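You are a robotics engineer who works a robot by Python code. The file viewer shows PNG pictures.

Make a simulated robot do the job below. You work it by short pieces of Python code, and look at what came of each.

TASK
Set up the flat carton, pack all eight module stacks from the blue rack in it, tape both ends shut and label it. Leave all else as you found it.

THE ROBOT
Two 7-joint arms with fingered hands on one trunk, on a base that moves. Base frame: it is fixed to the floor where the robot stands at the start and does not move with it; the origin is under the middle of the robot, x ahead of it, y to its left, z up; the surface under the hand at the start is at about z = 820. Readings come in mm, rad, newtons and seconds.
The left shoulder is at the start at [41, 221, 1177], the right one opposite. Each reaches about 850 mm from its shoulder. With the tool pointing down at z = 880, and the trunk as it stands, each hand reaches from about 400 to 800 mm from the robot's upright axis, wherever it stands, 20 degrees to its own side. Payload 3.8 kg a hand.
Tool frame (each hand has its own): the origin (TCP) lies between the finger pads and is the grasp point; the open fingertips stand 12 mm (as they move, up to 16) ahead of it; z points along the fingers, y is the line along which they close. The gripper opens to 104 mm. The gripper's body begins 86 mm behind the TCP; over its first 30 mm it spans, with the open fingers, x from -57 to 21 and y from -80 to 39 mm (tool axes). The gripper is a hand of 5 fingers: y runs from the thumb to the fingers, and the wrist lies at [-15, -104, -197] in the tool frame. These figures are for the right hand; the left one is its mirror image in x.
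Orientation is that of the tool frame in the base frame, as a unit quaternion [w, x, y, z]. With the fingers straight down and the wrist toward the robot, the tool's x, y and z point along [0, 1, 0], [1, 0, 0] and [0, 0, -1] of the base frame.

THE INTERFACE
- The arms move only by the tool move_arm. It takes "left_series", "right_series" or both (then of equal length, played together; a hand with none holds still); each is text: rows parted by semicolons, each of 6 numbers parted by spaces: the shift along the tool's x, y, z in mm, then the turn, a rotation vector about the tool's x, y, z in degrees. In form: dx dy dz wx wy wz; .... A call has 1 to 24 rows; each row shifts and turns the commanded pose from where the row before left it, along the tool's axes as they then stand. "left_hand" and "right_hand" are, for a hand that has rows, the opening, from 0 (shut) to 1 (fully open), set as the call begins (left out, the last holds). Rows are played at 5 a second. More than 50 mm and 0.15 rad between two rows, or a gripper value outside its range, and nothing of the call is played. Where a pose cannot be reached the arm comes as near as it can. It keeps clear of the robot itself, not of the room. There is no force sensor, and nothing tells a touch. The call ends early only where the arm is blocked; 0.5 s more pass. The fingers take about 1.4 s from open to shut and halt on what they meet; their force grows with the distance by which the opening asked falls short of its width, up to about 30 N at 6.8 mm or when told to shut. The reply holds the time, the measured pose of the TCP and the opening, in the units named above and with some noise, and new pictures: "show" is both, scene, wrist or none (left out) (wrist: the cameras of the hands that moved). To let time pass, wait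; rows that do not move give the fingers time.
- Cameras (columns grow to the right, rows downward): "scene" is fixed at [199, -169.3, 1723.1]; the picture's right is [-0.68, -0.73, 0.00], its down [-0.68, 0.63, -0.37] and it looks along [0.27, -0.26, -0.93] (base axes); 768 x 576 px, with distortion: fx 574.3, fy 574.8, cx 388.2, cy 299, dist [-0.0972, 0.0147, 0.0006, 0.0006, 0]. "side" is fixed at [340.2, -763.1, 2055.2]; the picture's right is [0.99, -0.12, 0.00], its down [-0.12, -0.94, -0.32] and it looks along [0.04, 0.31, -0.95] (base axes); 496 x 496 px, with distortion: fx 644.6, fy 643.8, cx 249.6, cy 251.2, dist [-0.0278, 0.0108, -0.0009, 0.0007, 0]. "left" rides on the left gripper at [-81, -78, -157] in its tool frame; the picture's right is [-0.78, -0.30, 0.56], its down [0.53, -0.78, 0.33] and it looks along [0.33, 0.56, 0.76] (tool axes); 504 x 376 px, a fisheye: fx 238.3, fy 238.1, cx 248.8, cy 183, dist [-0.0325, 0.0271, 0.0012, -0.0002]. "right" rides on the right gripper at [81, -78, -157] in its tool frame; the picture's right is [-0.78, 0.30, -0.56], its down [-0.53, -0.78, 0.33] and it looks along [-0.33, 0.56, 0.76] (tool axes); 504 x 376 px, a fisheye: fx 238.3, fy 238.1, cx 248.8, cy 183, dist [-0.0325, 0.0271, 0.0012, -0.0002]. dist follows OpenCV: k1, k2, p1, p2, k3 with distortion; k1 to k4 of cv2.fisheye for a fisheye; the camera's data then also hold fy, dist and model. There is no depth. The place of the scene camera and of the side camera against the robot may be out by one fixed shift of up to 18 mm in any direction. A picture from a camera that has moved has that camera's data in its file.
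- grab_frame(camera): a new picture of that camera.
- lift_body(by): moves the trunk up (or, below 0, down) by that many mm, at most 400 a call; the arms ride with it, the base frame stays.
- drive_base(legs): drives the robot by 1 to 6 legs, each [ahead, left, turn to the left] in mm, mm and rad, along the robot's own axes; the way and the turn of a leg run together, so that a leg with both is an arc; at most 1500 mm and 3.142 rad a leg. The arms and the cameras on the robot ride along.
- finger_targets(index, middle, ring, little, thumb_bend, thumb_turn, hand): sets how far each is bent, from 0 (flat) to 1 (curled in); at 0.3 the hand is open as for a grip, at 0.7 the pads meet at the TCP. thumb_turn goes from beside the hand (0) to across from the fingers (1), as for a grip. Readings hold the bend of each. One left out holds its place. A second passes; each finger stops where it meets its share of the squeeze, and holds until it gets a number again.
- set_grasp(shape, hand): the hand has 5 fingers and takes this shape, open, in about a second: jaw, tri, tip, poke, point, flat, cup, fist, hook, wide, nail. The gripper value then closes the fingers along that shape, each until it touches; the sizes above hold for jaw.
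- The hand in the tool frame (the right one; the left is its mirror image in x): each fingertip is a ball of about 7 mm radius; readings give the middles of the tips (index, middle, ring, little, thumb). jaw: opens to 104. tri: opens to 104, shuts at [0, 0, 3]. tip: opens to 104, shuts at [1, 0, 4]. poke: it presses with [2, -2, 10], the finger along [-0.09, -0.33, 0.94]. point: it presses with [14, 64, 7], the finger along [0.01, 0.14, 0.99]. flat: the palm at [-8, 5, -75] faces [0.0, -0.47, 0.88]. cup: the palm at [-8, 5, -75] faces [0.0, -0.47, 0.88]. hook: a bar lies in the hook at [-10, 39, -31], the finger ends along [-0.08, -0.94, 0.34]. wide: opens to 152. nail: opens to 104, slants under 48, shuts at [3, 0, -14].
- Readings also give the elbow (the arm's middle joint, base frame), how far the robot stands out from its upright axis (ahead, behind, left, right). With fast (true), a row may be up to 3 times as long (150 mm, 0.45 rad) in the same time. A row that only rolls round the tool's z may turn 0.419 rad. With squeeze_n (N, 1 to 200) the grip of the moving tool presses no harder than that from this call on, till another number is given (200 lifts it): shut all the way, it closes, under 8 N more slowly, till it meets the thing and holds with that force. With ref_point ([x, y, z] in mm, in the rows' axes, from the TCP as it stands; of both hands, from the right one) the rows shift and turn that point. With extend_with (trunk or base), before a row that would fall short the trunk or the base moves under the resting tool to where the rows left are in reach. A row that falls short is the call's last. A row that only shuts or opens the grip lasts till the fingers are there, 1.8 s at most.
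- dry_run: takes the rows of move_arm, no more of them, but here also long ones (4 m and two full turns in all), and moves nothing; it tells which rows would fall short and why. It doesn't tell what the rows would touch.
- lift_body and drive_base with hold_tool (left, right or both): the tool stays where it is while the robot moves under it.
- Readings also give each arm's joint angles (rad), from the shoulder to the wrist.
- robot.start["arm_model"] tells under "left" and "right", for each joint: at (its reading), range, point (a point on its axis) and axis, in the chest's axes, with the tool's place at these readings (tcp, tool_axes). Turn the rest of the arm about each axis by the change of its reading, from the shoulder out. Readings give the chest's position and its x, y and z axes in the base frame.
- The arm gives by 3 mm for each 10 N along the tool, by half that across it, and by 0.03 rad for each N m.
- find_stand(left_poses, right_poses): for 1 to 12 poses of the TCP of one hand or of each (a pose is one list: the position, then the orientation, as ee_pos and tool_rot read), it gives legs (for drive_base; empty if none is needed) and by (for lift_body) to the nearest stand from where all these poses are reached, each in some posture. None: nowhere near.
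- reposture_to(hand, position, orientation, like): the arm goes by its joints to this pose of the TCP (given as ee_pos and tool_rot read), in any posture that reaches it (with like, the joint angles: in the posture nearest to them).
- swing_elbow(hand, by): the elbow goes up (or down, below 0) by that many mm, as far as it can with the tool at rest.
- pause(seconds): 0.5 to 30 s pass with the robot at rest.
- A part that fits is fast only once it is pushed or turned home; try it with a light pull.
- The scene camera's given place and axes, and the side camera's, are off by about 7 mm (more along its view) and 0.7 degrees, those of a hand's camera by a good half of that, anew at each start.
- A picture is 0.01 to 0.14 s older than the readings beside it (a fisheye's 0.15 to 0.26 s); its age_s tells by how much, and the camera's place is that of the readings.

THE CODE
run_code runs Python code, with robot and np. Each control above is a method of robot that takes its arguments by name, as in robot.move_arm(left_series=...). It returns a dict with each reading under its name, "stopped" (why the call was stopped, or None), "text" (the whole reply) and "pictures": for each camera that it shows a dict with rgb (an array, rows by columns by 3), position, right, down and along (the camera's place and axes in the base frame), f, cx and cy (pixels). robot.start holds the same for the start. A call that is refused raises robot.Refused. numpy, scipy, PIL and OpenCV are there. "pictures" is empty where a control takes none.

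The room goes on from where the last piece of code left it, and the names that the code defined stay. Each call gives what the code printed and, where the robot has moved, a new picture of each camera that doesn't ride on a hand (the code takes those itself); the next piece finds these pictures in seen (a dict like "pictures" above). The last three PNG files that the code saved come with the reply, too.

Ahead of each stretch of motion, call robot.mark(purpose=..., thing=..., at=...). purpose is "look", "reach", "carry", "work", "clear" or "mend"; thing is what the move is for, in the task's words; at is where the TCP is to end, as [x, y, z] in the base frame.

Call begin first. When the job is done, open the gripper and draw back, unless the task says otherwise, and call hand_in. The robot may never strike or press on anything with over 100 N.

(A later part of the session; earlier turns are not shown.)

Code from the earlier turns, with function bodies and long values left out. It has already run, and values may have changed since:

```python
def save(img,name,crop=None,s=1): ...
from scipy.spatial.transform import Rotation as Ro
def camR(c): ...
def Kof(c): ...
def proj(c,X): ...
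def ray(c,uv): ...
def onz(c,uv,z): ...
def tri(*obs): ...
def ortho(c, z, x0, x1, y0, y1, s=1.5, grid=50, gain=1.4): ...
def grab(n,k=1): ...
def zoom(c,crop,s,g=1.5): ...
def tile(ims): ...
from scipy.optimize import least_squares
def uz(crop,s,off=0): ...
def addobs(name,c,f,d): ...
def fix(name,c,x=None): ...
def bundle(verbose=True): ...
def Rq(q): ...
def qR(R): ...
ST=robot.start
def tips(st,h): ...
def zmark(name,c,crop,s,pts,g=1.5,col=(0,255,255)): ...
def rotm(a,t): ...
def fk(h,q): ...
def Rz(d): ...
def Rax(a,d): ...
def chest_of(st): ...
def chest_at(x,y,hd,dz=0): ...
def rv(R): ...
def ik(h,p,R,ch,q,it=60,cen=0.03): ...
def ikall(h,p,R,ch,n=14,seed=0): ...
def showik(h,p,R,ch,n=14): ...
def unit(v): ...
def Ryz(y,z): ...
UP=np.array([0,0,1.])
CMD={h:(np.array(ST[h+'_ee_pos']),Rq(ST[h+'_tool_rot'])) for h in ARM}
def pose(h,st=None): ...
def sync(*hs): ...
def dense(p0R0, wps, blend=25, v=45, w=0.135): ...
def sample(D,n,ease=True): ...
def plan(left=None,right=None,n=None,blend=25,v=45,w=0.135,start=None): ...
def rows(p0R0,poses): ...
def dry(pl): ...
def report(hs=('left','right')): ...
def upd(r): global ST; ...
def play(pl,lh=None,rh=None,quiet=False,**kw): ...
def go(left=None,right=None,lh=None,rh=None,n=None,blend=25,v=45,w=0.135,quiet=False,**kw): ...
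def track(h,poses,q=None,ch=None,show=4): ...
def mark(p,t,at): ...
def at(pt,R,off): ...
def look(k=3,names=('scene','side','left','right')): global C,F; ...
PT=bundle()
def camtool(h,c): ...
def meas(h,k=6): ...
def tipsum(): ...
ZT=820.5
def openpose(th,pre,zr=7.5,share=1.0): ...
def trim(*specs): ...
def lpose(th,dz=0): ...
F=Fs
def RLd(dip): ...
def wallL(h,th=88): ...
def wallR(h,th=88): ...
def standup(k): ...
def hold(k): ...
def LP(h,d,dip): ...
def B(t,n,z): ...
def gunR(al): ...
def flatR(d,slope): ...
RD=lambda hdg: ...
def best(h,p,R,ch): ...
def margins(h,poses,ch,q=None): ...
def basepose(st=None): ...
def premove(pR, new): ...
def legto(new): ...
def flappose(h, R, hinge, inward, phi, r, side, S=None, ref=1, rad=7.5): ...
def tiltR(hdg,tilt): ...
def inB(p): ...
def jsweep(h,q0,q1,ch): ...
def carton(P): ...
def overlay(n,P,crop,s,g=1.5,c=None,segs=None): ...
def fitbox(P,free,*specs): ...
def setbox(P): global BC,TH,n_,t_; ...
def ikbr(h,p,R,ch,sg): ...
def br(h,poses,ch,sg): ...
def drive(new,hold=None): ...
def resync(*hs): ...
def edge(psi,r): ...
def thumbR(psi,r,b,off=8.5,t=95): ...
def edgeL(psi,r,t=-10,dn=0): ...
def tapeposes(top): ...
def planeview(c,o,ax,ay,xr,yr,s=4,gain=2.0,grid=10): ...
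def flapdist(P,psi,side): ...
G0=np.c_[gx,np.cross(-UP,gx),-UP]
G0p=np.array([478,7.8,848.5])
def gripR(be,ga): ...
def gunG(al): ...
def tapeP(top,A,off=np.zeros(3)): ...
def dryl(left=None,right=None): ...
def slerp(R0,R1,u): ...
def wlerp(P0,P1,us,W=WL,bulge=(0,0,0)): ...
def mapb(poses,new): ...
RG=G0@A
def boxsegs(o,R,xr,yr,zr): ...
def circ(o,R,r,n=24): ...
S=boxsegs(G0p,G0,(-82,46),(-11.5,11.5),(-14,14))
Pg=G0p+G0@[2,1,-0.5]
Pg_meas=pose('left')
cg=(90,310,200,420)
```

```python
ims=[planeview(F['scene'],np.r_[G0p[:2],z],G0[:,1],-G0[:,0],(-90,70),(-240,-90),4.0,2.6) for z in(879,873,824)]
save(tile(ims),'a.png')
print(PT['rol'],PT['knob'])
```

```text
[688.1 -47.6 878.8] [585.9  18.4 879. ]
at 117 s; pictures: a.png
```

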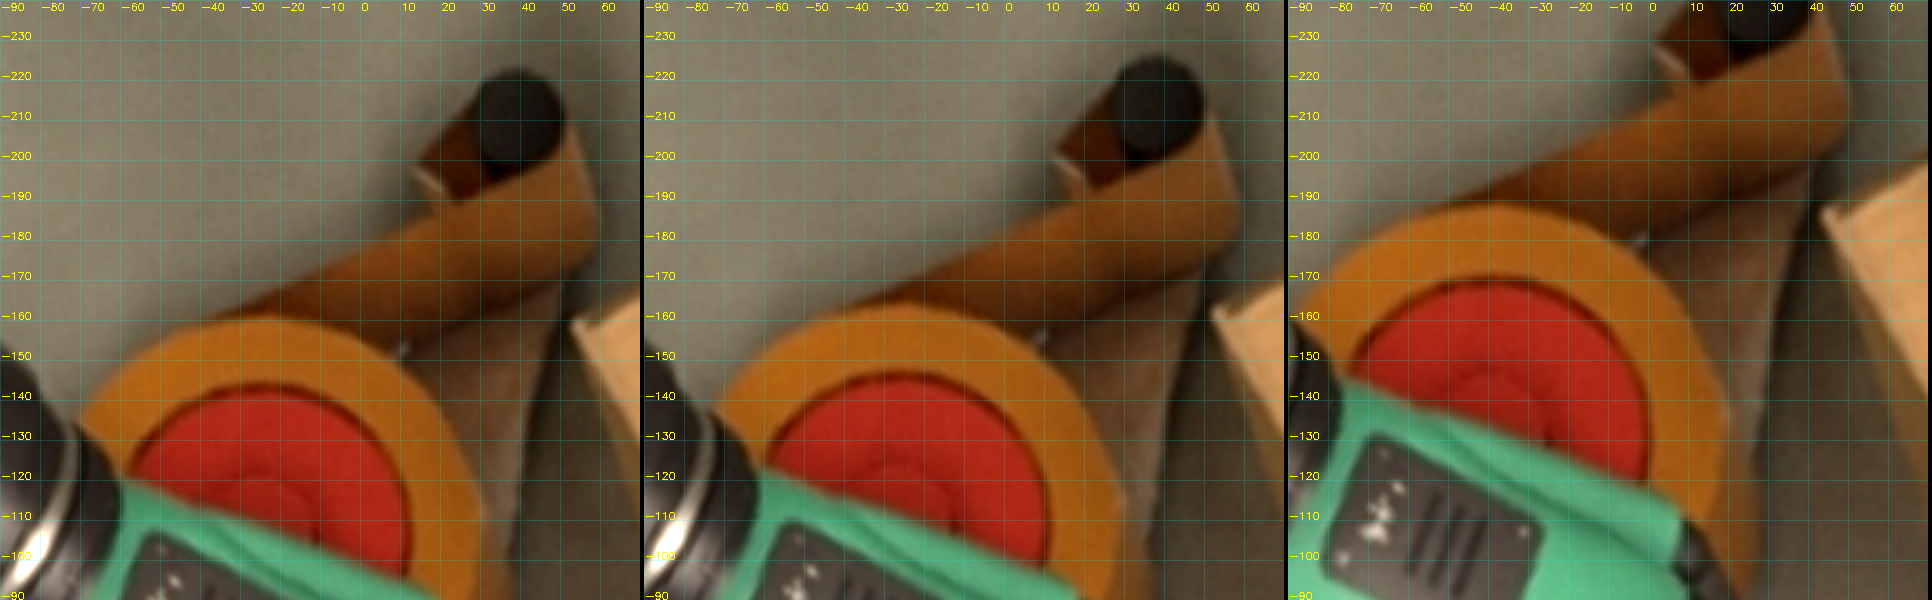

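```python
ROLG=np.array([210.5,39,-2.]);BLG=np.array([199,13.3,-2.]);RLG=np.array([107,-26,-2.])
pm,Rm=Pg_meas
GT=(Rm.T@(G0p-pm),Rm.T@G0)   # gun frame in the tool frame
def gunpose(T=None,gt=None):
    p,R=T or pose('left');gt=gt or GT;return p+R@gt[0],R@gt[1]
def gunsegs(o,R):
    S=boxsegs(o,R,(-82,46),(-10,10),(-14,14))
    for z in(-30.5,24): S+=circ(o+R@[210.5,39,z],R,12,12)
    for z in(-26,22): S+=circ(o+R@[107,-26,z],R,54)
    S+=circ(o+R@[107,-26,-26],R,37)+circ(o+R@[107,-26,-31],R,13,12)
    c=lambda *v:o+R@np.array(v,float)
    S+=[(c(199,13.3,-27),c(199,13.3,23)),(c(199,13.3,-27),c(192,21,-27)),(c(200,42,25),c(135,27,25))]
    return S
Pl=Pg+[-25,0,110]
mark('carry','tape gun',Pl)
go(left=[(Pg+[-3,0,40],RG),(Pl,RG)],n=5)
go(left=[CMD['left']],quiet=True)
print(ST['left_fingertips'],ST['left_width'])
look(3);S=gunsegs(*gunpose())
save(tile([overlay('left',None,(60,120,420,376),2.2,2.0,segs=S),overlay('scene',None,(20,290,240,560),2.4,2.0,segs=S),overlay('side',None,(195,0,395,130),2.6,2.0,segs=S)]),'a.png')
```

```text
left tcp [454.7   5.3 959.2] err [-0.2 -1.3  0.2] rot [-0.   0.2  0.1] w 15.1 q [1.42, 0.85, -1.3, 1.47, 2.12, -1.54, -1.15]
[[-6.8, 17.5, 2.5], [10.4, 13.9, 4.5], [27.6, 10.3, -0.7], [41.9, 12.1, -11.8], [-1.9, -14.6, 2.2]] 15.1
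at 119 s; pictures: scene, side, a.png
```

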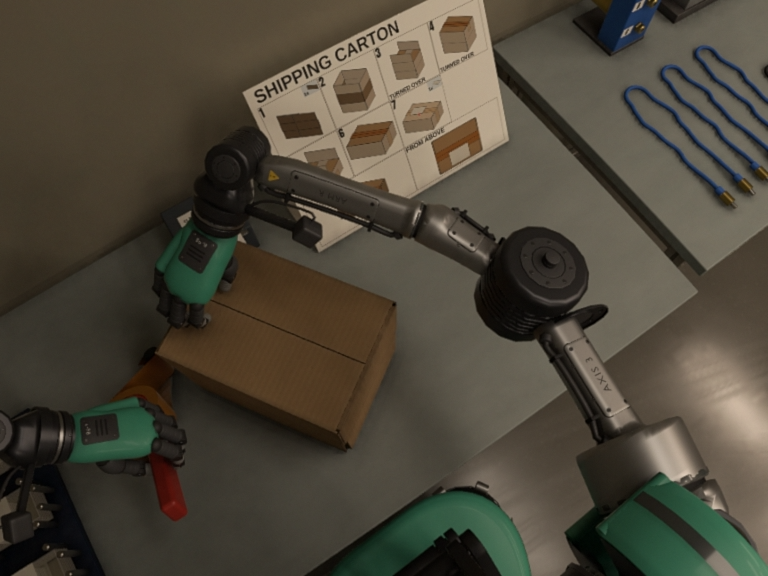

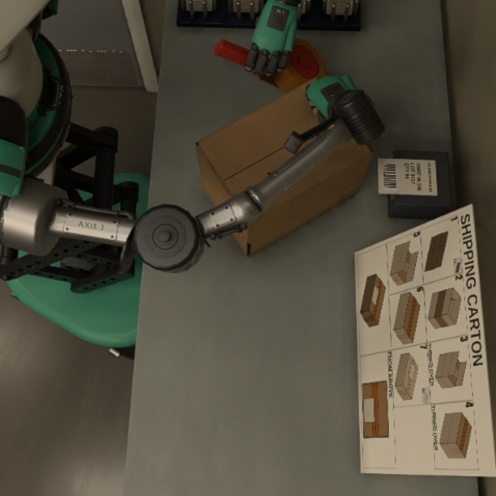

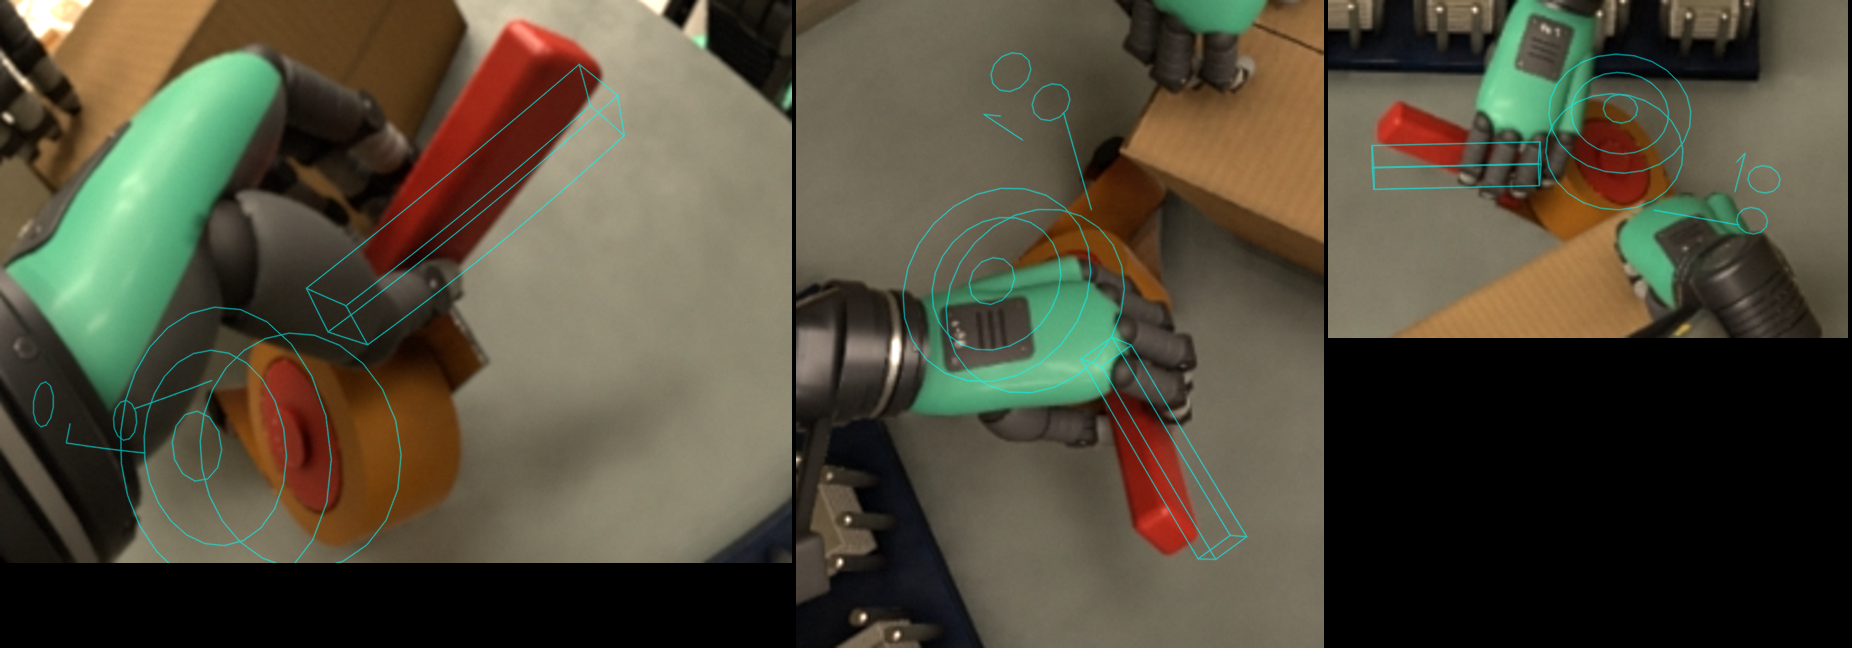

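```python
GP={'knob':np.array([107,-26,-31.]),'tail':np.array([-82,0,0.]),'rol':np.array([210.5,39,-30.5]),'rolb':np.array([210.5,39,25.]),'bl':np.array([199,13.3,-27.])}
def fitgun(specs,wp=0.5,T=None):
    global GT
    T=T or pose('left');o0,R0=gunpose(T);O=[(F[n],k,np.array(f(*v))) for n,f,d in specs for k,v in d.items()]
    def mk(x): return o0+x[:3],R0@Ro.from_rotvec(x[3:]).as_matrix()
    def res(x):
        o,R=mk(x);return np.concatenate([(proj(c,o+R@GP[k])[0]-uv)*np.linalg.norm(o+R@GP[k]-c['position'])/c['f'] for c,k,uv in O]+[x[:3]*wp,x[3:]*3])
    s=least_squares(res,np.zeros(6));o,R=mk(s.x);GT=(T[1].T@(o-T[0]),T[1].T@R)
    print('shift',(R0.T@s.x[:3]).round(1),'rot(gun axes)',np.degrees(s.x[3:]).round(1),'resid',np.linalg.norm(s.fun[:-6].reshape(-1,2),axis=1).round(1))
    print('tips in gun',[x.round(1).tolist() for x in (tips(ST,'left')-o)@R]);return o,R
GT0=GT
c1=(60,120,420,376);c2=(20,290,240,560);c3=(195,0,395,130)
o,R=fitgun([('left',uz(c1,2.2,0),{'knob':(291,438),'tail':(553,48)}),('scene',uz(c2,2.4,796),{'tail':(1165,528),'rol':(1103,155)}),('side',uz(c3,2.6,1328),{'knob':(1612,155),'tail':(1390,120)})])
S=gunsegs(o,R);print(o,R,[ (o+R@GP[k]).round() for k in GP])
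save(tile([overlay('left',None,c1,2.2,2.0,segs=S),overlay('scene',None,c2,2.4,2.0,segs=S),overlay('side',None,c3,2.6,2.0,segs=S)]),'a.png')
```

```text
shift [ 0.3 -2.8 -5.8] rot(gun axes) [  1.4 -33.6   1.5] resid [5.9 1.7 1.7 3.4 1.5 1.6]
tips in gun [[-5.2, 19.3, 8.3], [11.8, 19.8, 3.7], [26.2, 20.1, -7.6], [34.6, 24.9, -23.0], [6.1, -10.8, 4.1]]
[453.6   9.4 963.2] [[ 0.8 -0.1 -0.5]
 [-0.1 -1.   0.1]
 [-0.6 -0.  -0.8]] [array([562.,  21., 930.]), array([ 386.,   18., 1009.]), array([639., -54., 871.]), array([608., -49., 825.]), array([631., -27., 875.])]
at 119 s; pictures: a.png
```

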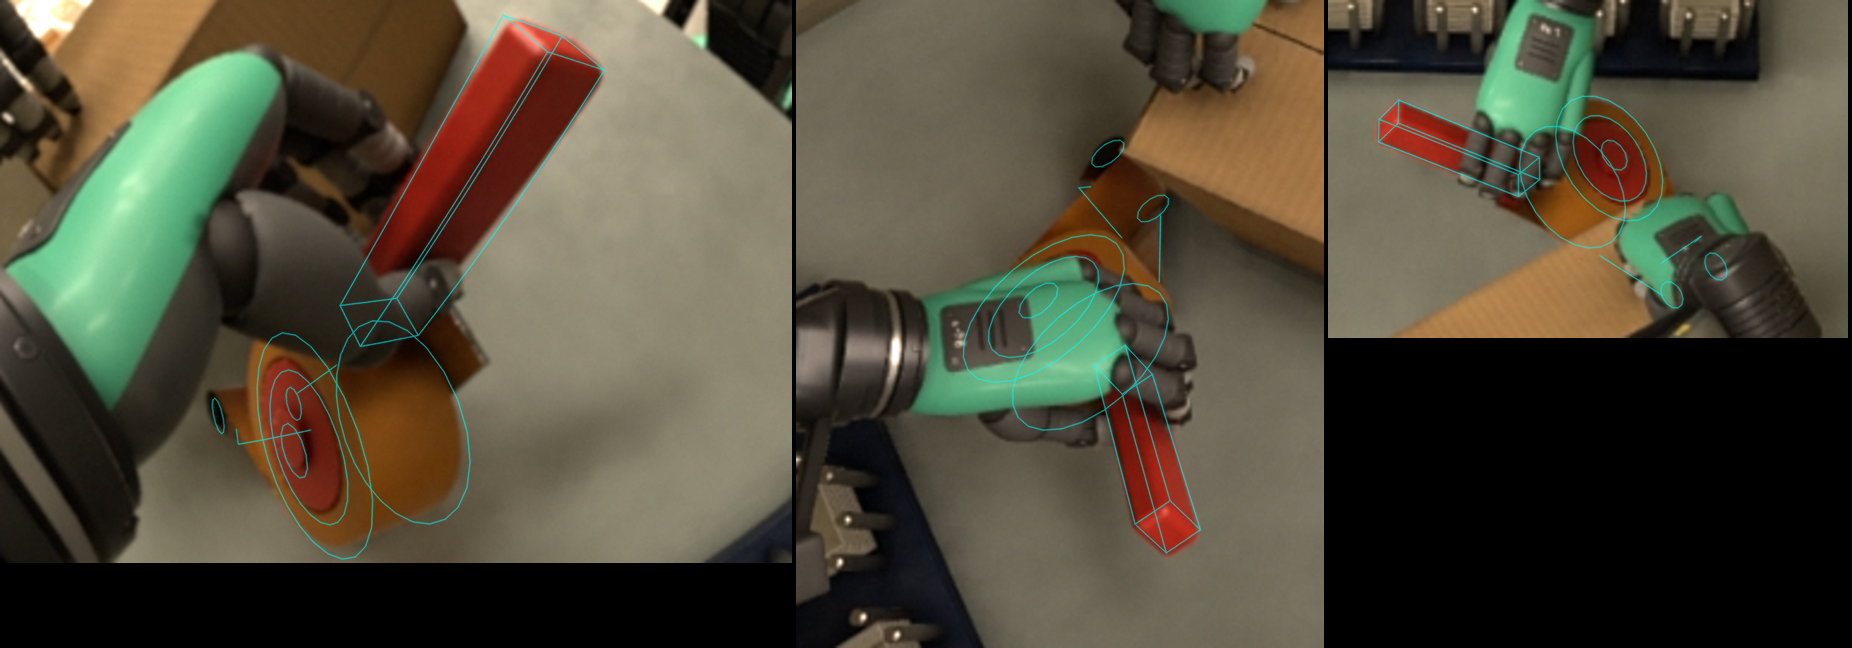

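```python
oN,RN=gunpose();pm,Rm=pose('left')
piv=np.array([3,3,4.])  # pinch point in gun axes
def GTd(dd,gt=None):
    # grip after the gun has turned dd degrees more (head down) about the pinch
    gt=gt or GT;R=gt[1]@Rax([0,1,0],-dd);return (gt[0]+gt[1]@piv-R@piv,R)
def tool_for(pt,Rg,gpt,gt=None):
    gt=gt or GT;R=Rg@gt[1].T;return (np.array(pt,float)-R@(gt[0]+gt[1]@gpt),R)
ch=chest_of(ST);q0=np.array(ST['left_joint angles'])
foot=np.array([216,39,26.]);fp=oN+RN@foot;print(fp)
for th,dl,yaw,ro in[(55,0,0,0),(55,-14,0,0),(55,-14,12,0),(55,-14,12,15),(55,-14,12,-15),(60,-14,15,20),(60,-14,15,-20),(55,-28,12,-20)]:
    Rg=Rz(yaw)@G0@Rax([0,1,0],-th)@Rax([1,0,0],ro)
    p,R=tool_for(fp,Rg,foot,GTd(dl));q,e,m,el=ik('left',p,R,ch,q0,60)
    print((th,dl,yaw,ro),'gz',Rg[:,2].round(2).tolist(),'tcp',p.round(),'e %.0f m %.2f'%(e,m),q.round(2).tolist())
def tapeQ(top,gt,al=(15,15,10,45,45,20)): return [tool_for(B(*p),gunR(a),ROLG,gt) for p,a in zip([(-160,0,top-45),(-143,0,top+12),(0,0,top+12),(143,0,top+12),(143,0,top-50),(152,0,top-50)],al)]
for dl in(-20,0,20):
    o=[ikbr('left',p,R,ch,1) for p,R in tapeQ(198,GTd(dl))];o2=[ikbr('left',p,R,ch,-1) for p,R in tapeQ(198,GTd(dl))]
    print(dl,[('%.2f'%r[2] if r else '--') for r in o],[('%.2f'%r[2] if r else '--') for r in o2])
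    for r in (o[0],o2[0],o[4],o2[4]):
        if r: print('    ',r[0].round(2).tolist(),r[3].round())
```

```text
[612.5 -49.5 821.3]
(55, 0, 0, 0) gz [-0.81, 0.09, -0.57] tcp [ 514.   -4. 1009.] e 24 m 0.00 [1.56, 0.31, -1.25, 0.47, 2.14, -2.01, -1.21]
(55, -14, 0, 0) gz [-0.81, 0.09, -0.57] tcp [ 514.   -4. 1008.] e 122 m 0.00 [1.58, 0.12, -1.16, 0.07, 2.05, -2.01, -1.21]
(55, -14, 12, 0) gz [-0.81, -0.09, -0.57] tcp [ 507.  -25. 1008.] e 29 m 0.00 [1.48, 0.25, -1.03, 0.36, 2.09, -2.01, -0.95]
(55, -14, 12, 15) gz [-0.81, 0.17, -0.55] tcp [ 515.  -32. 1013.] e 106 m 0.00 [1.61, 0.05, -1.22, 0.07, 2.02, -2.01, -1.11]
(55, -14, 12, -15) gz [-0.76, -0.34, -0.55] tcp [ 498.  -21. 1003.] e 0 m 0.20 [1.17, 0.52, -0.75, 0.9, 2.15, -1.8, -0.73]
(60, -14, 15, 20) gz [-0.86, 0.21, -0.47] tcp [ 533.  -37. 1022.] e 133 m 0.00 [1.62, 0.04, -1.24, 0.07, 2.09, -2.01, -1.01]
(60, -14, 15, -20) gz [-0.75, -0.47, -0.47] tcp [ 510.  -24. 1010.] e 0 m 0.25 [1.1, 0.5, -0.59, 0.91, 2.11, -1.76, -0.62]
(55, -28, 12, -20) gz [-0.73, -0.42, -0.54] tcp [ 495.  -21. 1000.] e 0 m 0.11 [1.11, 0.42, -0.59, 0.73, 2.17, -1.9, -0.65]
-20 ['0.11', '0.14', '--', '0.87', '0.73', '0.07'] ['0.11', '0.14', '0.28', '0.86', '0.82', '0.63']
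     [2.49, 0.15, -2.0, 2.4, -2.67, 1.5, 0.71] [ 260.  102. 1381.]
     [0.41, -0.1, -1.0, 2.4, -0.6, -1.32, 2.02] [143.  46. 908.]
     [1.53, 0.68, -1.31, 1.39, -2.13, 0.53, -0.69] [ 309.  241. 1148.]
     [1.11, 0.42, -0.6, 1.39, 0.78, -0.85, 2.06] [ 302.  184. 1050.]
0 ['0.15', '0.22', '0.36', '0.92', '0.97', '0.64'] ['0.15', '0.21', '0.36', '0.88', '0.92', '0.88']
     [2.27, 0.39, -1.71, 2.37, -2.41, 1.35, 0.05] [ 293.  166. 1330.]
     [0.83, -0.07, -0.91, 2.37, -0.14, -1.79, 1.94] [246.  42. 972.]
     [1.62, 0.56, -1.26, 1.1, -1.57, 0.81, -1.46] [ 324.  211. 1170.]
     [1.5, 0.52, -1.04, 1.1, 1.41, -0.9, 1.67] [ 325.  201. 1146.]
20 ['0.31', '0.42', '0.56', '--', '0.42', '1.02'] ['0.31', '0.42', '0.56', '--', '0.42', '0.93']
     [2.23, 0.4, -1.55, 2.2, -2.0, 1.33, -0.46] [ 295.  169. 1324.]
     [1.83, 0.34, -1.25, 2.2, 0.94, -1.62, 2.51] [ 334.  148. 1230.]
     [1.78, 0.23, -1.25, 0.45, -1.38, 1.19, -2.03] [ 339.  117. 1215.]
     [1.66, 0.16, -0.67, 0.46, 1.2, -1.31, 1.1] [ 341.  103. 1196.]
at 119 s; pictures: none, as the robot has not moved
```

```python
GPTS=np.array([[210.5+12*np.cos(a),39+12*np.sin(a),z] for a in np.arange(0,6.28,.8) for z in(-30,27)]+[[107+54*np.cos(a),-26+54*np.sin(a),z] for a in np.arange(0,6.28,.5) for z in(-26,26)]+[[199,13,-27],[199,13,27],[135,27,27],[165,35,27],[22,22,27],[22,-30,27],[-82,0,0],[-40,0,0],[107,-26,-34]])
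HPTS=np.array([[x,y,z] for x in(-22,55) for y,z in((30,0),(45,-55),(-25,0),(-45,-70),(-80,-116))]+[[-81,-78,-157],[15,-104,-197]],float)
def dbox(P,top=198,hw=91,hl=131):
    b=np.array([inB(p) for p in P]);d=np.c_[abs(b[:,0])-hl,abs(b[:,1])-hw,b[:,2]-top]
    return (np.linalg.norm(np.maximum(d,0),axis=1)+np.minimum(d.max(1),0)).min()
def dseg(P,a,b): u=np.clip((P-a)@(b-a)/((b-a)@(b-a)),0,1);return np.linalg.norm(P-a-u[:,None]*(b-a),axis=1)
def rightcaps(T=None,el=None):
    p,R=T or pose('right');el=np.array(ST['right_elbow']) if el is None else el;c=lambda *v:p+R@np.array(v,float)
    return [(c(5,28,0),c(5,35,-70),12),(c(0,-25,0),c(0,-30,-80),18),(c(-15,10,-85),c(-15,-104,-197),42),(c(81,-78,-157),c(0,-90,-170),26),(c(-15,-104,-197),el,42),(el,el+[0,0,1.],72)]
def clear(poses,gts,top=198,show=1):
    RC=rightcaps()
    for i,((p,R),gt) in enumerate(zip(poses,gts)):
        o,Rg=gunpose((p,R),gt);P=o+GPTS@Rg.T;H=p+HPTS@R.T
        if i%show==0 or i==len(poses)-1: print(i,'rol',inB(o+Rg@ROLG).round(),'gz.z %.2f'%Rg[2,2],'table %.0f box %.0f handbox %.0f rightarm gun %.0f hand %.0f'%(P[:,2].min()-ZT,dbox(P,top),dbox(H,top),min((dseg(P,a,b)-r).min() for a,b,r in RC),min((dseg(H,a,b)-r).min() for a,b,r in RC)),'ymax %.0f'%P[:,1].max())
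g20=GTd(-13)
Rg1=Rz(3)@G0@Rax([0,1,0],-41)@Rax([1,0,0],-6);Rg2=Rz(14)@G0@Rax([0,1,0],-57)@Rax([1,0,0],-20);RgF=gunR(15)
W1=tool_for(fp,Rg1,foot,g20);W2=tool_for(fp+[-3,3,6],Rg2,foot,g20)
W3=tool_for([555,0,ZT+85],slerp(Rg2,RgF,0.3),ROLG,g20)
W4=tool_for(B(5,165,215),slerp(Rg2,RgF,0.6),ROLG,g20)
W5=tool_for(B(-70,50,240),slerp(Rg2,RgF,0.88),ROLG,g20)
W6=tool_for(B(-172,0,232),RgF,ROLG,g20)
W7=tool_for(B(-172,0,153),RgF,ROLG,g20)
pl=plan(left=[W1,W2,W3,W4,W5,W6],blend=15);print(len(pl['left']))
clear(pl['left'],[g20]*99,show=2);dry(pl);track('left',pl['left'],show=3)
```

```text
21
0 rol [216.  85.  60.] gz.z -0.91 table 28 box 47 handbox 44 rightarm gun 138 hand 95 ymax 78
2 rol [207.  94.  30.] gz.z -0.78 table 0 box 41 handbox 35 rightarm gun 142 hand 90 ymax 77
4 rol [210. 102.  25.] gz.z -0.65 table -3 box 40 handbox 32 rightarm gun 139 hand 95 ymax 78
6 rol [209. 109.  27.] gz.z -0.51 table 2 box 38 handbox 35 rightarm gun 114 hand 101 ymax 74
8 rol [185. 141.  57.] gz.z -0.40 table 34 box 43 handbox 52 rightarm gun 113 hand 105 ymax 78
10 rol [149. 168.  92.] gz.z -0.29 table 72 box 52 handbox 83 rightarm gun 115 hand 115 ymax 69
12 rol [ 77. 169. 154.] gz.z -0.20 table 136 box 49 handbox 130 rightarm gun 113 hand 108 ymax 21
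14 rol [  3. 161. 215.] gz.z -0.12 table 199 box 41 handbox 184 rightarm gun 118 hand 138 ymax -36
16 rol [-40.  98. 229.] gz.z -0.05 table 215 box 17 handbox 183 rightarm gun 108 hand 118 ymax -114
18 rol [-102.   35.  237.] gz.z -0.01 table 225 box 27 handbox 193 rightarm gun 69 hand 86 ymax -196
20 rol [-172.    0.  232.] gz.z 0.00 table 220 box 42 handbox 187 rightarm gun 8 hand 67 ymax -256
dry n=21: every row is in reach
left fingertips at the last pose, as now bent (base frame): [[358.0, -280.0, 1267.0], [354.0, -280.0, 1250.0], [347.0, -276.0, 1233.0], [343.0, -262.0, 1221.0], [328.0, -291.0, 1263.0]]
   2 [1.34, 0.69, -1.17, 1.15, 2.23, -1.73, -1.02] e 0 m 0.28 [ 299.  247. 1108.]
   5 [1.18, 0.64, -0.88, 1.03, 2.26, -1.7, -0.77] e 0 m 0.31 [ 292.  238. 1076.]
   8 [0.85, 0.74, -0.46, 1.41, 2.22, -1.44, -0.35] e 0 m 0.57 [ 240.  276. 1030.]
   11 [0.5, 0.79, -0.08, 1.96, 2.02, -1.09, 0.23] e 0 m 0.55 [177. 302. 997.]
   14 [0.57, 1.01, -0.07, 2.45, 1.47, -0.74, 1.29] e 0 m 0.06 [ 173.  343. 1050.]
   17 [1.05, 0.51, -0.61, 2.46, 0.5, -1.32, 2.1] e 0 m 0.05 [ 289.  210. 1043.]
   20 [1.11, -0.06, -0.95, 2.35, -0.11, -1.82, 2.24] e 0 m 0.17 [ 295.   40. 1035.]
left worst margin 0.01 err 0 step 0.44
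at 119 s; pictures: scene, side
```

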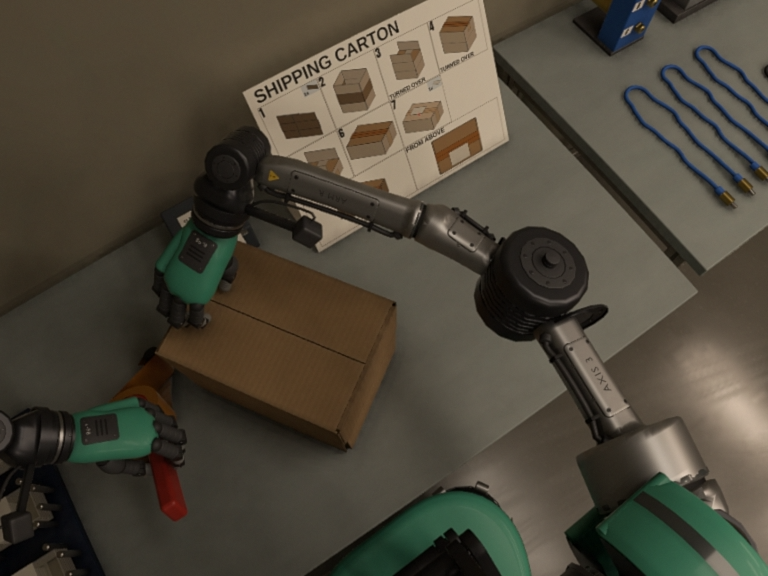

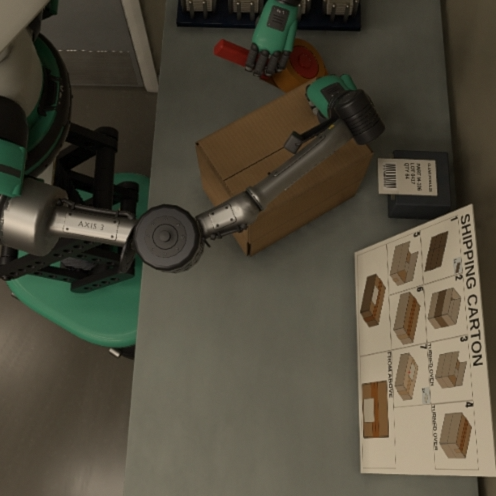

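```python
def armpts(h,q=None):
    ch=chest_of(ST);_,_,P,Aa=fk(h,np.array(ST[h+'_joint angles']) if q is None else q);return ch[0]+P@ch[1].T,Aa@ch[1].T
P,Aa=armpts('right');print([inB(x).round().tolist() for x in P],Aa[3],inB(ST['right_elbow']))
def rightcaps(T=None,q=None):
    p,R=T or pose('right');P,Aa=armpts('right',q);c=lambda *v:p+R@np.array(v,float);el=P[3]
    return [(c(5,28,0),c(5,35,-70),12),(c(0,-25,0),c(0,-30,-80),18),(c(-15,10,-85),c(-15,-104,-197),42),(c(81,-78,-157),c(0,-90,-170),26),(c(-15,-104,-197),el,40),(el-Aa[3]*45,el+Aa[3]*45,52),(el,P[1],48)]
segs=[]
for a,b,r in rightcaps():
    d=unit(b-a);u=np.cross(d,UP) if abs(d[2])<.9 else np.cross(d,[1,0,0]);u=unit(u);segs+=[(a+u*r,b+u*r),(a-u*r,b-u*r),(a+u*r,a-u*r),(b+u*r,b-u*r)]
o,Rg=gunpose(W7,g20);segs+=gunsegs(o,Rg)
save(tile([overlay('scene',None,(130,100,768,576),1.3,1.6,segs=segs),overlay('side',None,(0,20,400,330),1.9,1.6,segs=segs)]),'a.png')
clear([W6,W7],[g20]*2)
```

```text
[[-451.0, 151.0, 357.0], [-486.0, 92.0, 357.0], [-429.0, 26.0, 353.0], [-273.0, -109.0, 350.0], [-166.0, -127.0, 363.0], [53.0, -104.0, 401.0], [65.0, -71.0, 358.0]] [-0.1 -0.2  1. ] [-270.2 -107.6  352. ]
0 rol [-172.    0.  232.] gz.z 0.00 table 220 box 42 handbox 187 rightarm gun 19 hand 70 ymax -256
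1 rol [-172.    0.  153.] gz.z 0.00 table 141 box 29 handbox 108 rightarm gun 22 hand 58 ymax -256
at 119 s; pictures: a.png
```

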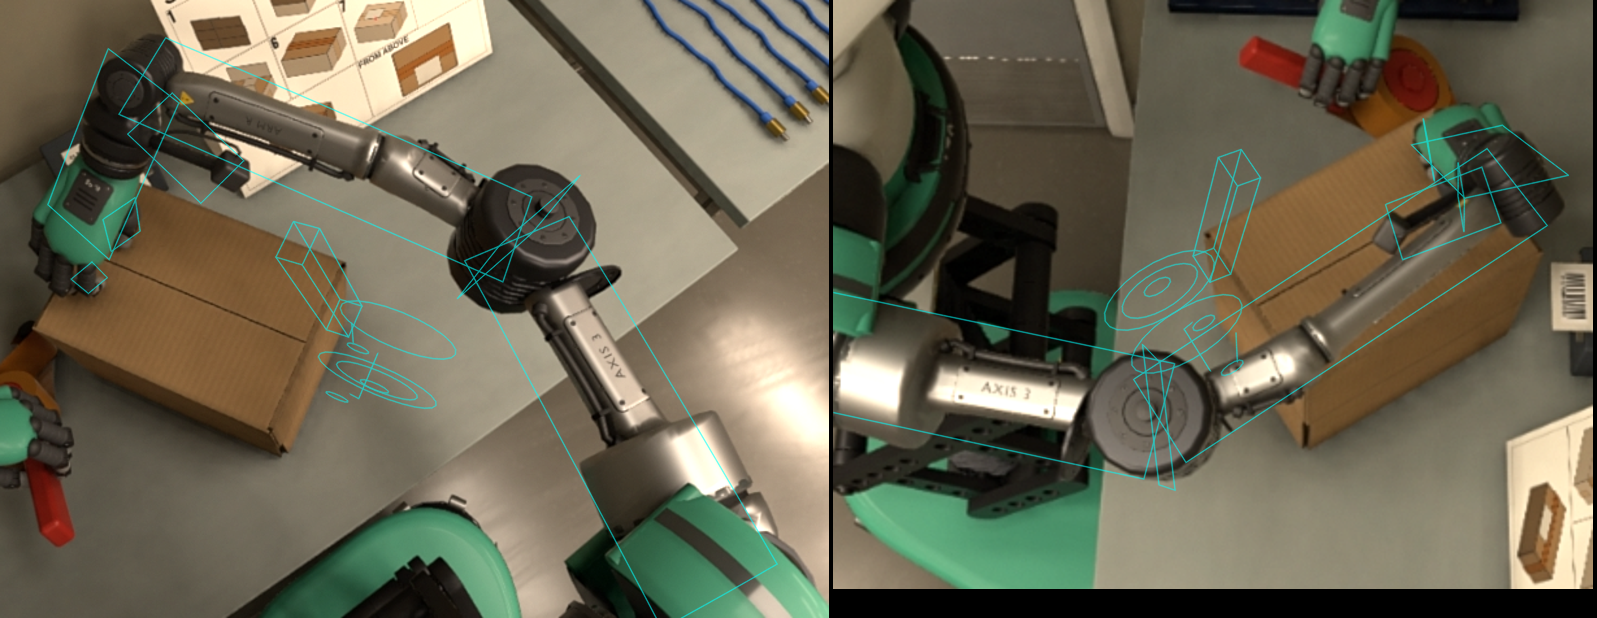

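```python
W4=tool_for(B(45,150,225),slerp(Rg2,RgF,0.66),ROLG,g20)
W1=tool_for(fp+[0,0,1.5],Rg1,foot,g20);W2=tool_for(fp+[-3,3,9],Rg2,foot,g20)
pl=plan(left=[W1,W2,W3,W4],blend=12);print(len(pl['left']))
dry(pl);track('left',pl['left'],show=0)
mark('carry','tape gun',W4[0])
play(pl)
go(left=[CMD['left']],quiet=True);GT=g20
print(ST['left_fingertips'],ST['left_width'])
look(3);S=gunsegs(*gunpose())
c1=(60,120,420,376);c2=(0,220,260,520);c3=(195,0,395,170)
save(tile([overlay('left',None,c1,2.0,2.0,segs=S),overlay('scene',None,c2,2.0,2.0,segs=S),overlay('side',None,c3,2.4,2.0,segs=S)]),'a.png')
save(overlay('right',None,(100,0,400,220),3,2.0,segs=S),'b.png')
```

```text
16
dry n=16: every row is in reach
left fingertips at the last pose, as now bent (base frame): [[440.0, -90.0, 1261.0], [441.0, -87.0, 1244.0], [441.0, -79.0, 1227.0], [447.0, -64.0, 1217.0], [410.0, -84.0, 1250.0]]
left worst margin 0.20 err 0 step 0.38
left tcp [ 424.4  -83.1 1251. ] err [-1.3  0.3 -0. ] rot [ 0.2 -0.5 -0.1] w 14.0 q [1.35, 1.39, -0.92, 2.32, 1.62, -0.35, 1.36]
[[-4.8, 16.2, 3.3], [11.1, 14.3, 3.5], [28.6, 10.8, 1.1], [41.9, 12.1, -11.8], [0.7, -16.2, 2.1]] 14.0
at 123 s; pictures: scene, side, a.png, b.png
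```

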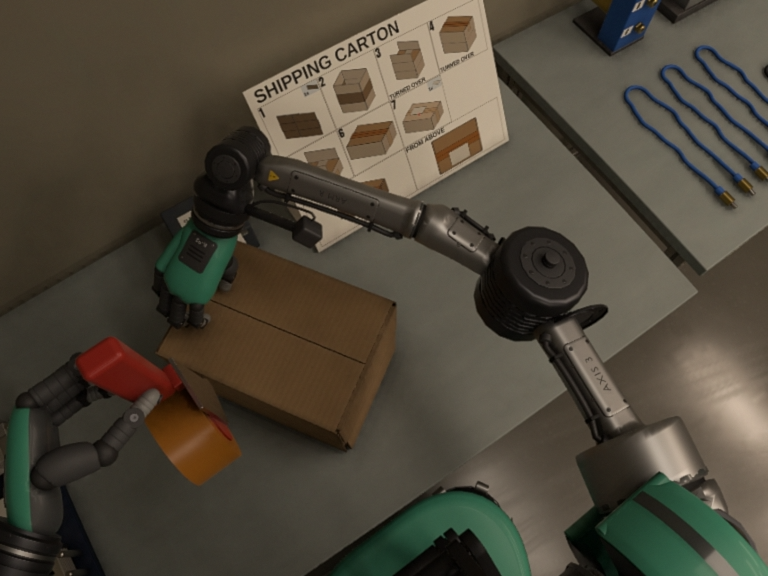

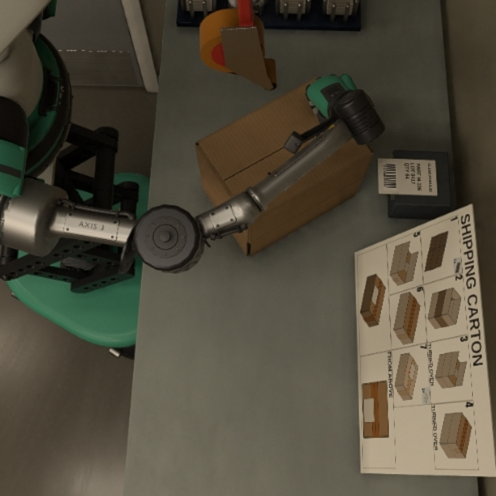

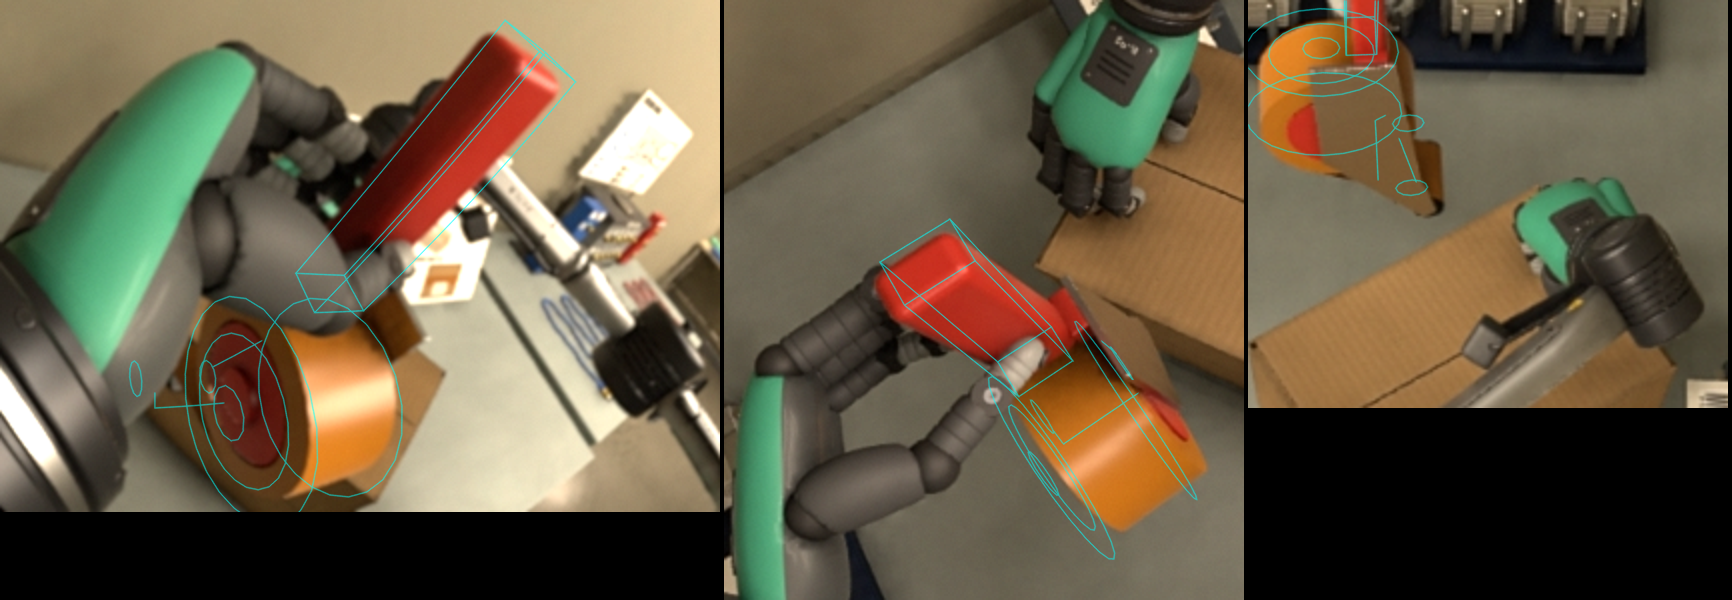

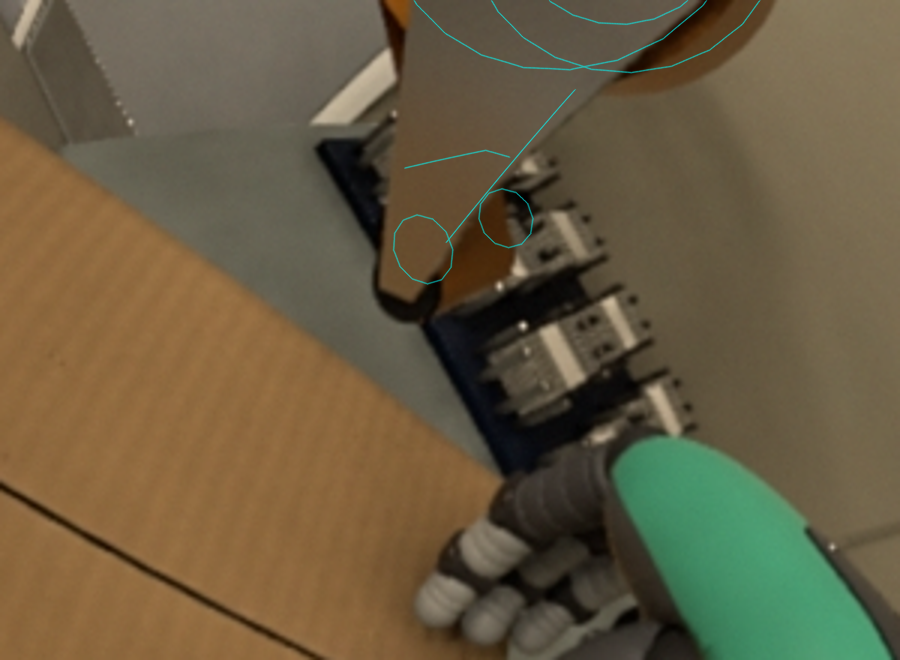

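```python
c4=(100,0,400,220)
o,R=fitgun([('left',uz(c1,2.0,0),{'knob':(236,392),'tail':(523,62)}),('scene',uz(c2,2.0,724),{'tail':(925,270)}),('side',uz(c3,2.4,1248),{'rolb':(1431,206)}),('right',uz(c4,3,0),{'rolb':(407,291)})],wp=0.1)
S=gunsegs(o,R)
c1=(110,120,360,376);c2=(60,320,260,500);c3=(190,0,300,100);c4=(190,0,380,130)
save(tile([overlay('left',None,c1,3.4,2.0,segs=S),overlay('scene',None,c2,4.5,2.0,segs=S)]),'a.png')
save(tile([overlay('side',None,c3,7,2.0,segs=S),overlay('right',None,c4,5,2.0,segs=S)]),'b.png')
```

```text
shift [4.1 4.5 2.7] rot(gun axes) [ 0.8 -3.6  2.5] resid [3.6 2.7 1.1 1.8 2.5]
tips in gun [[-6.8, 14.5, 4.4], [8.8, 15.5, 1.1], [25.7, 15.3, -5.1], [35.5, 18.6, -20.5], [4.2, -16.4, 1.6]]
at 123 s; pictures: a.png, b.png
```

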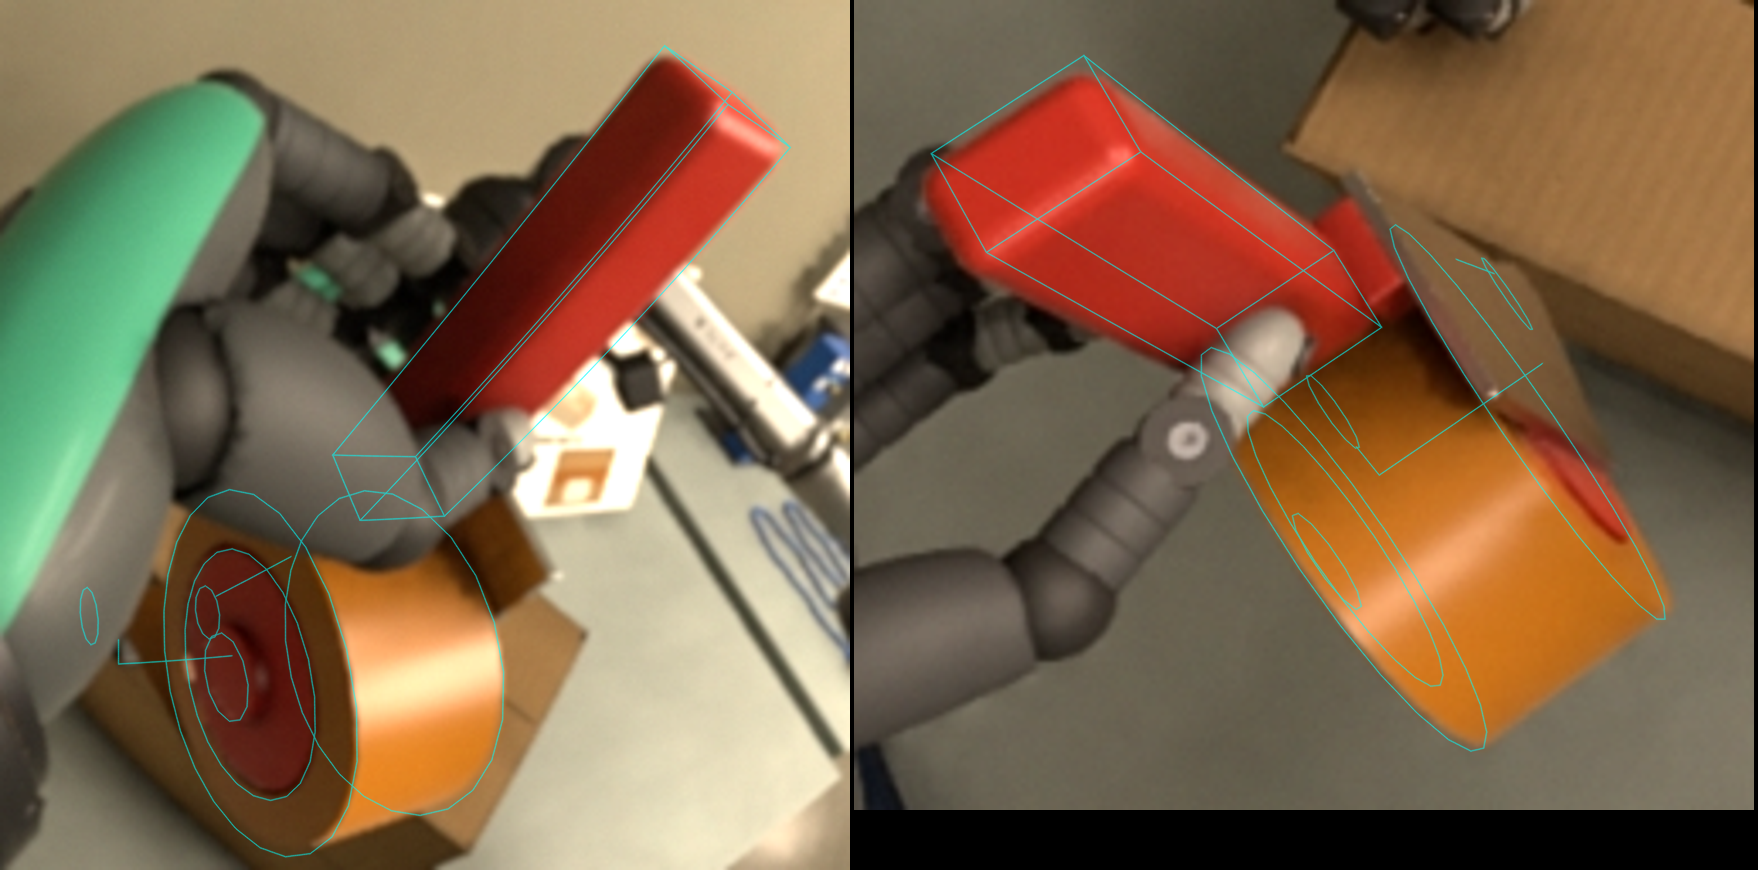

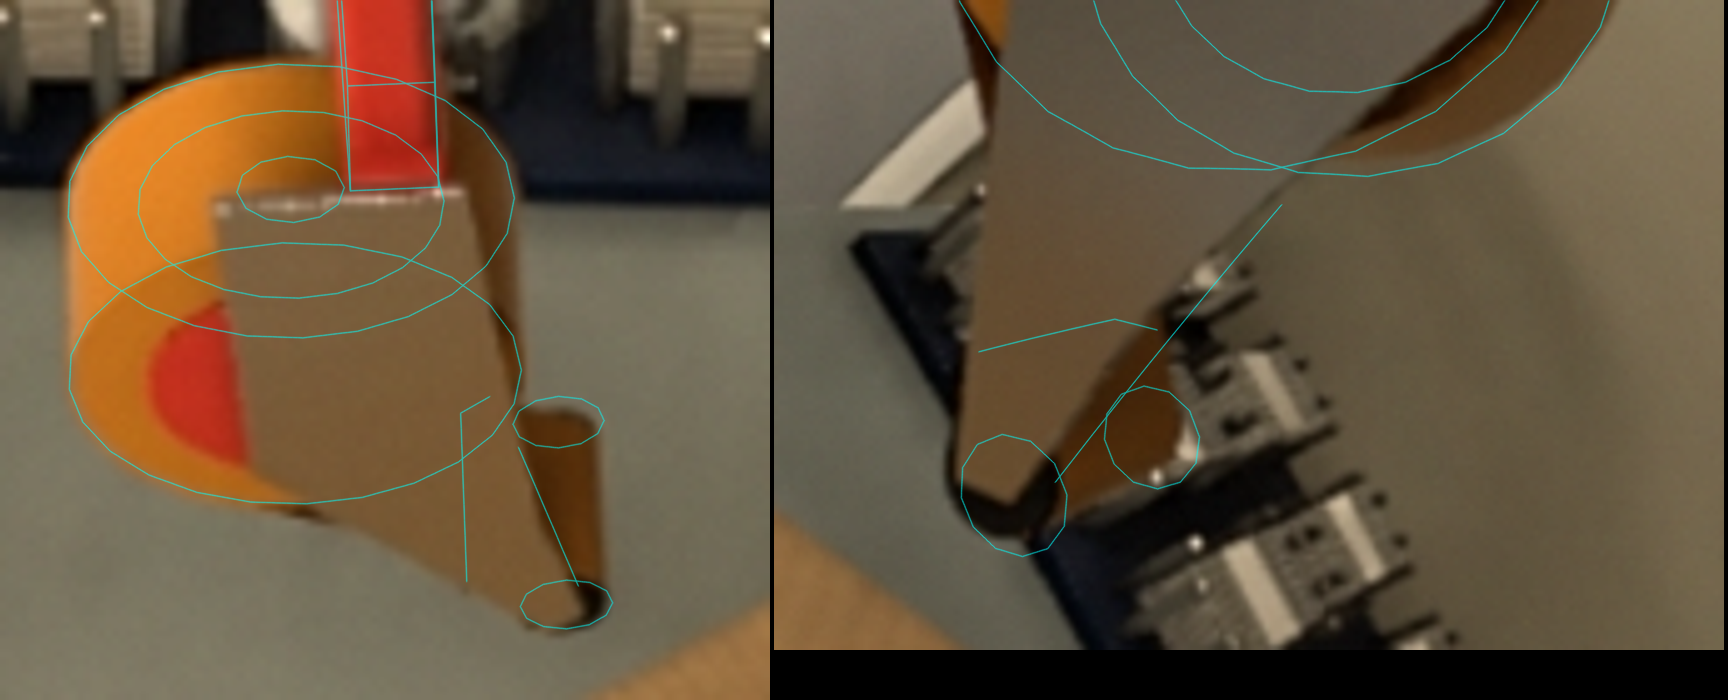

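```python
TOP=198
oc,Rc=gunpose(CMD['left'])
W5=tool_for(B(-45,55,242),slerp(Rc,RgF,0.65),ROLG)
W6=tool_for(B(-165,0,232),RgF,ROLG)
W6b=tool_for(B(-166,0,190),RgF,ROLG)
W7=tool_for(B(-156,0,TOP-44),RgF,ROLG)
pl=plan(left=[W5,W6,W6b,W7],blend=15);print(len(pl['left']))
clear(pl['left'],[GT]*99,show=1);dry(pl);track('left',pl['left'],show=2)
```

```text
8
0 rol [ 30. 115. 225.] gz.z -0.02 table 212 box 14 handbox 188 rightarm gun 62 hand 112 ymax -68
1 rol [ -2.  90. 232.] gz.z -0.00 table 220 box 22 handbox 192 rightarm gun 72 hand 107 ymax -107
2 rol [-36.  63. 240.] gz.z 0.00 table 228 box 30 handbox 201 rightarm gun 74 hand 106 ymax -144
3 rol [-81.  39. 239.] gz.z 0.01 table 227 box 29 handbox 201 rightarm gun 62 hand 97 ymax -184
4 rol [-128.   17.  235.] gz.z 0.00 table 223 box 25 handbox 196 rightarm gun 57 hand 92 ymax -222
5 rol [-165.    0.  218.] gz.z 0.00 table 206 box 28 handbox 177 rightarm gun 23 hand 76 ymax -253
6 rol [-161.    0.  173.] gz.z -0.00 table 162 box 19 handbox 133 rightarm gun 24 hand 64 ymax -252
7 rol [-156.    0.  154.] gz.z -0.00 table 142 box 13 handbox 114 rightarm gun 26 hand 60 ymax -250
dry n=8: every row is in reach
left fingertips at the last pose, as now bent (base frame): [[367.0, -273.0, 1191.0], [364.0, -272.0, 1176.0], [357.0, -267.0, 1160.0], [351.0, -253.0, 1149.0], [337.0, -283.0, 1188.0]]
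   1 [1.37, 1.1, -0.85, 2.42, 0.88, -0.78, 2.19] e 0 m 0.10 [ 228.  340. 1150.]
   3 [1.38, 0.53, -0.85, 2.41, 0.53, -1.47, 2.42] e 0 m 0.10 [ 319.  208. 1119.]
   5 [1.34, 0.09, -1.0, 2.34, 0.18, -1.87, 2.48] e 0 m 0.14 [ 328.   78. 1094.]
   7 [0.94, 0.08, -1.03, 2.4, -0.15, -1.73, 2.28] e 0 m 0.11 [274.  81. 992.]
left worst margin 0.10 err 0 step 0.47
at 123 s; pictures: scene, side
```

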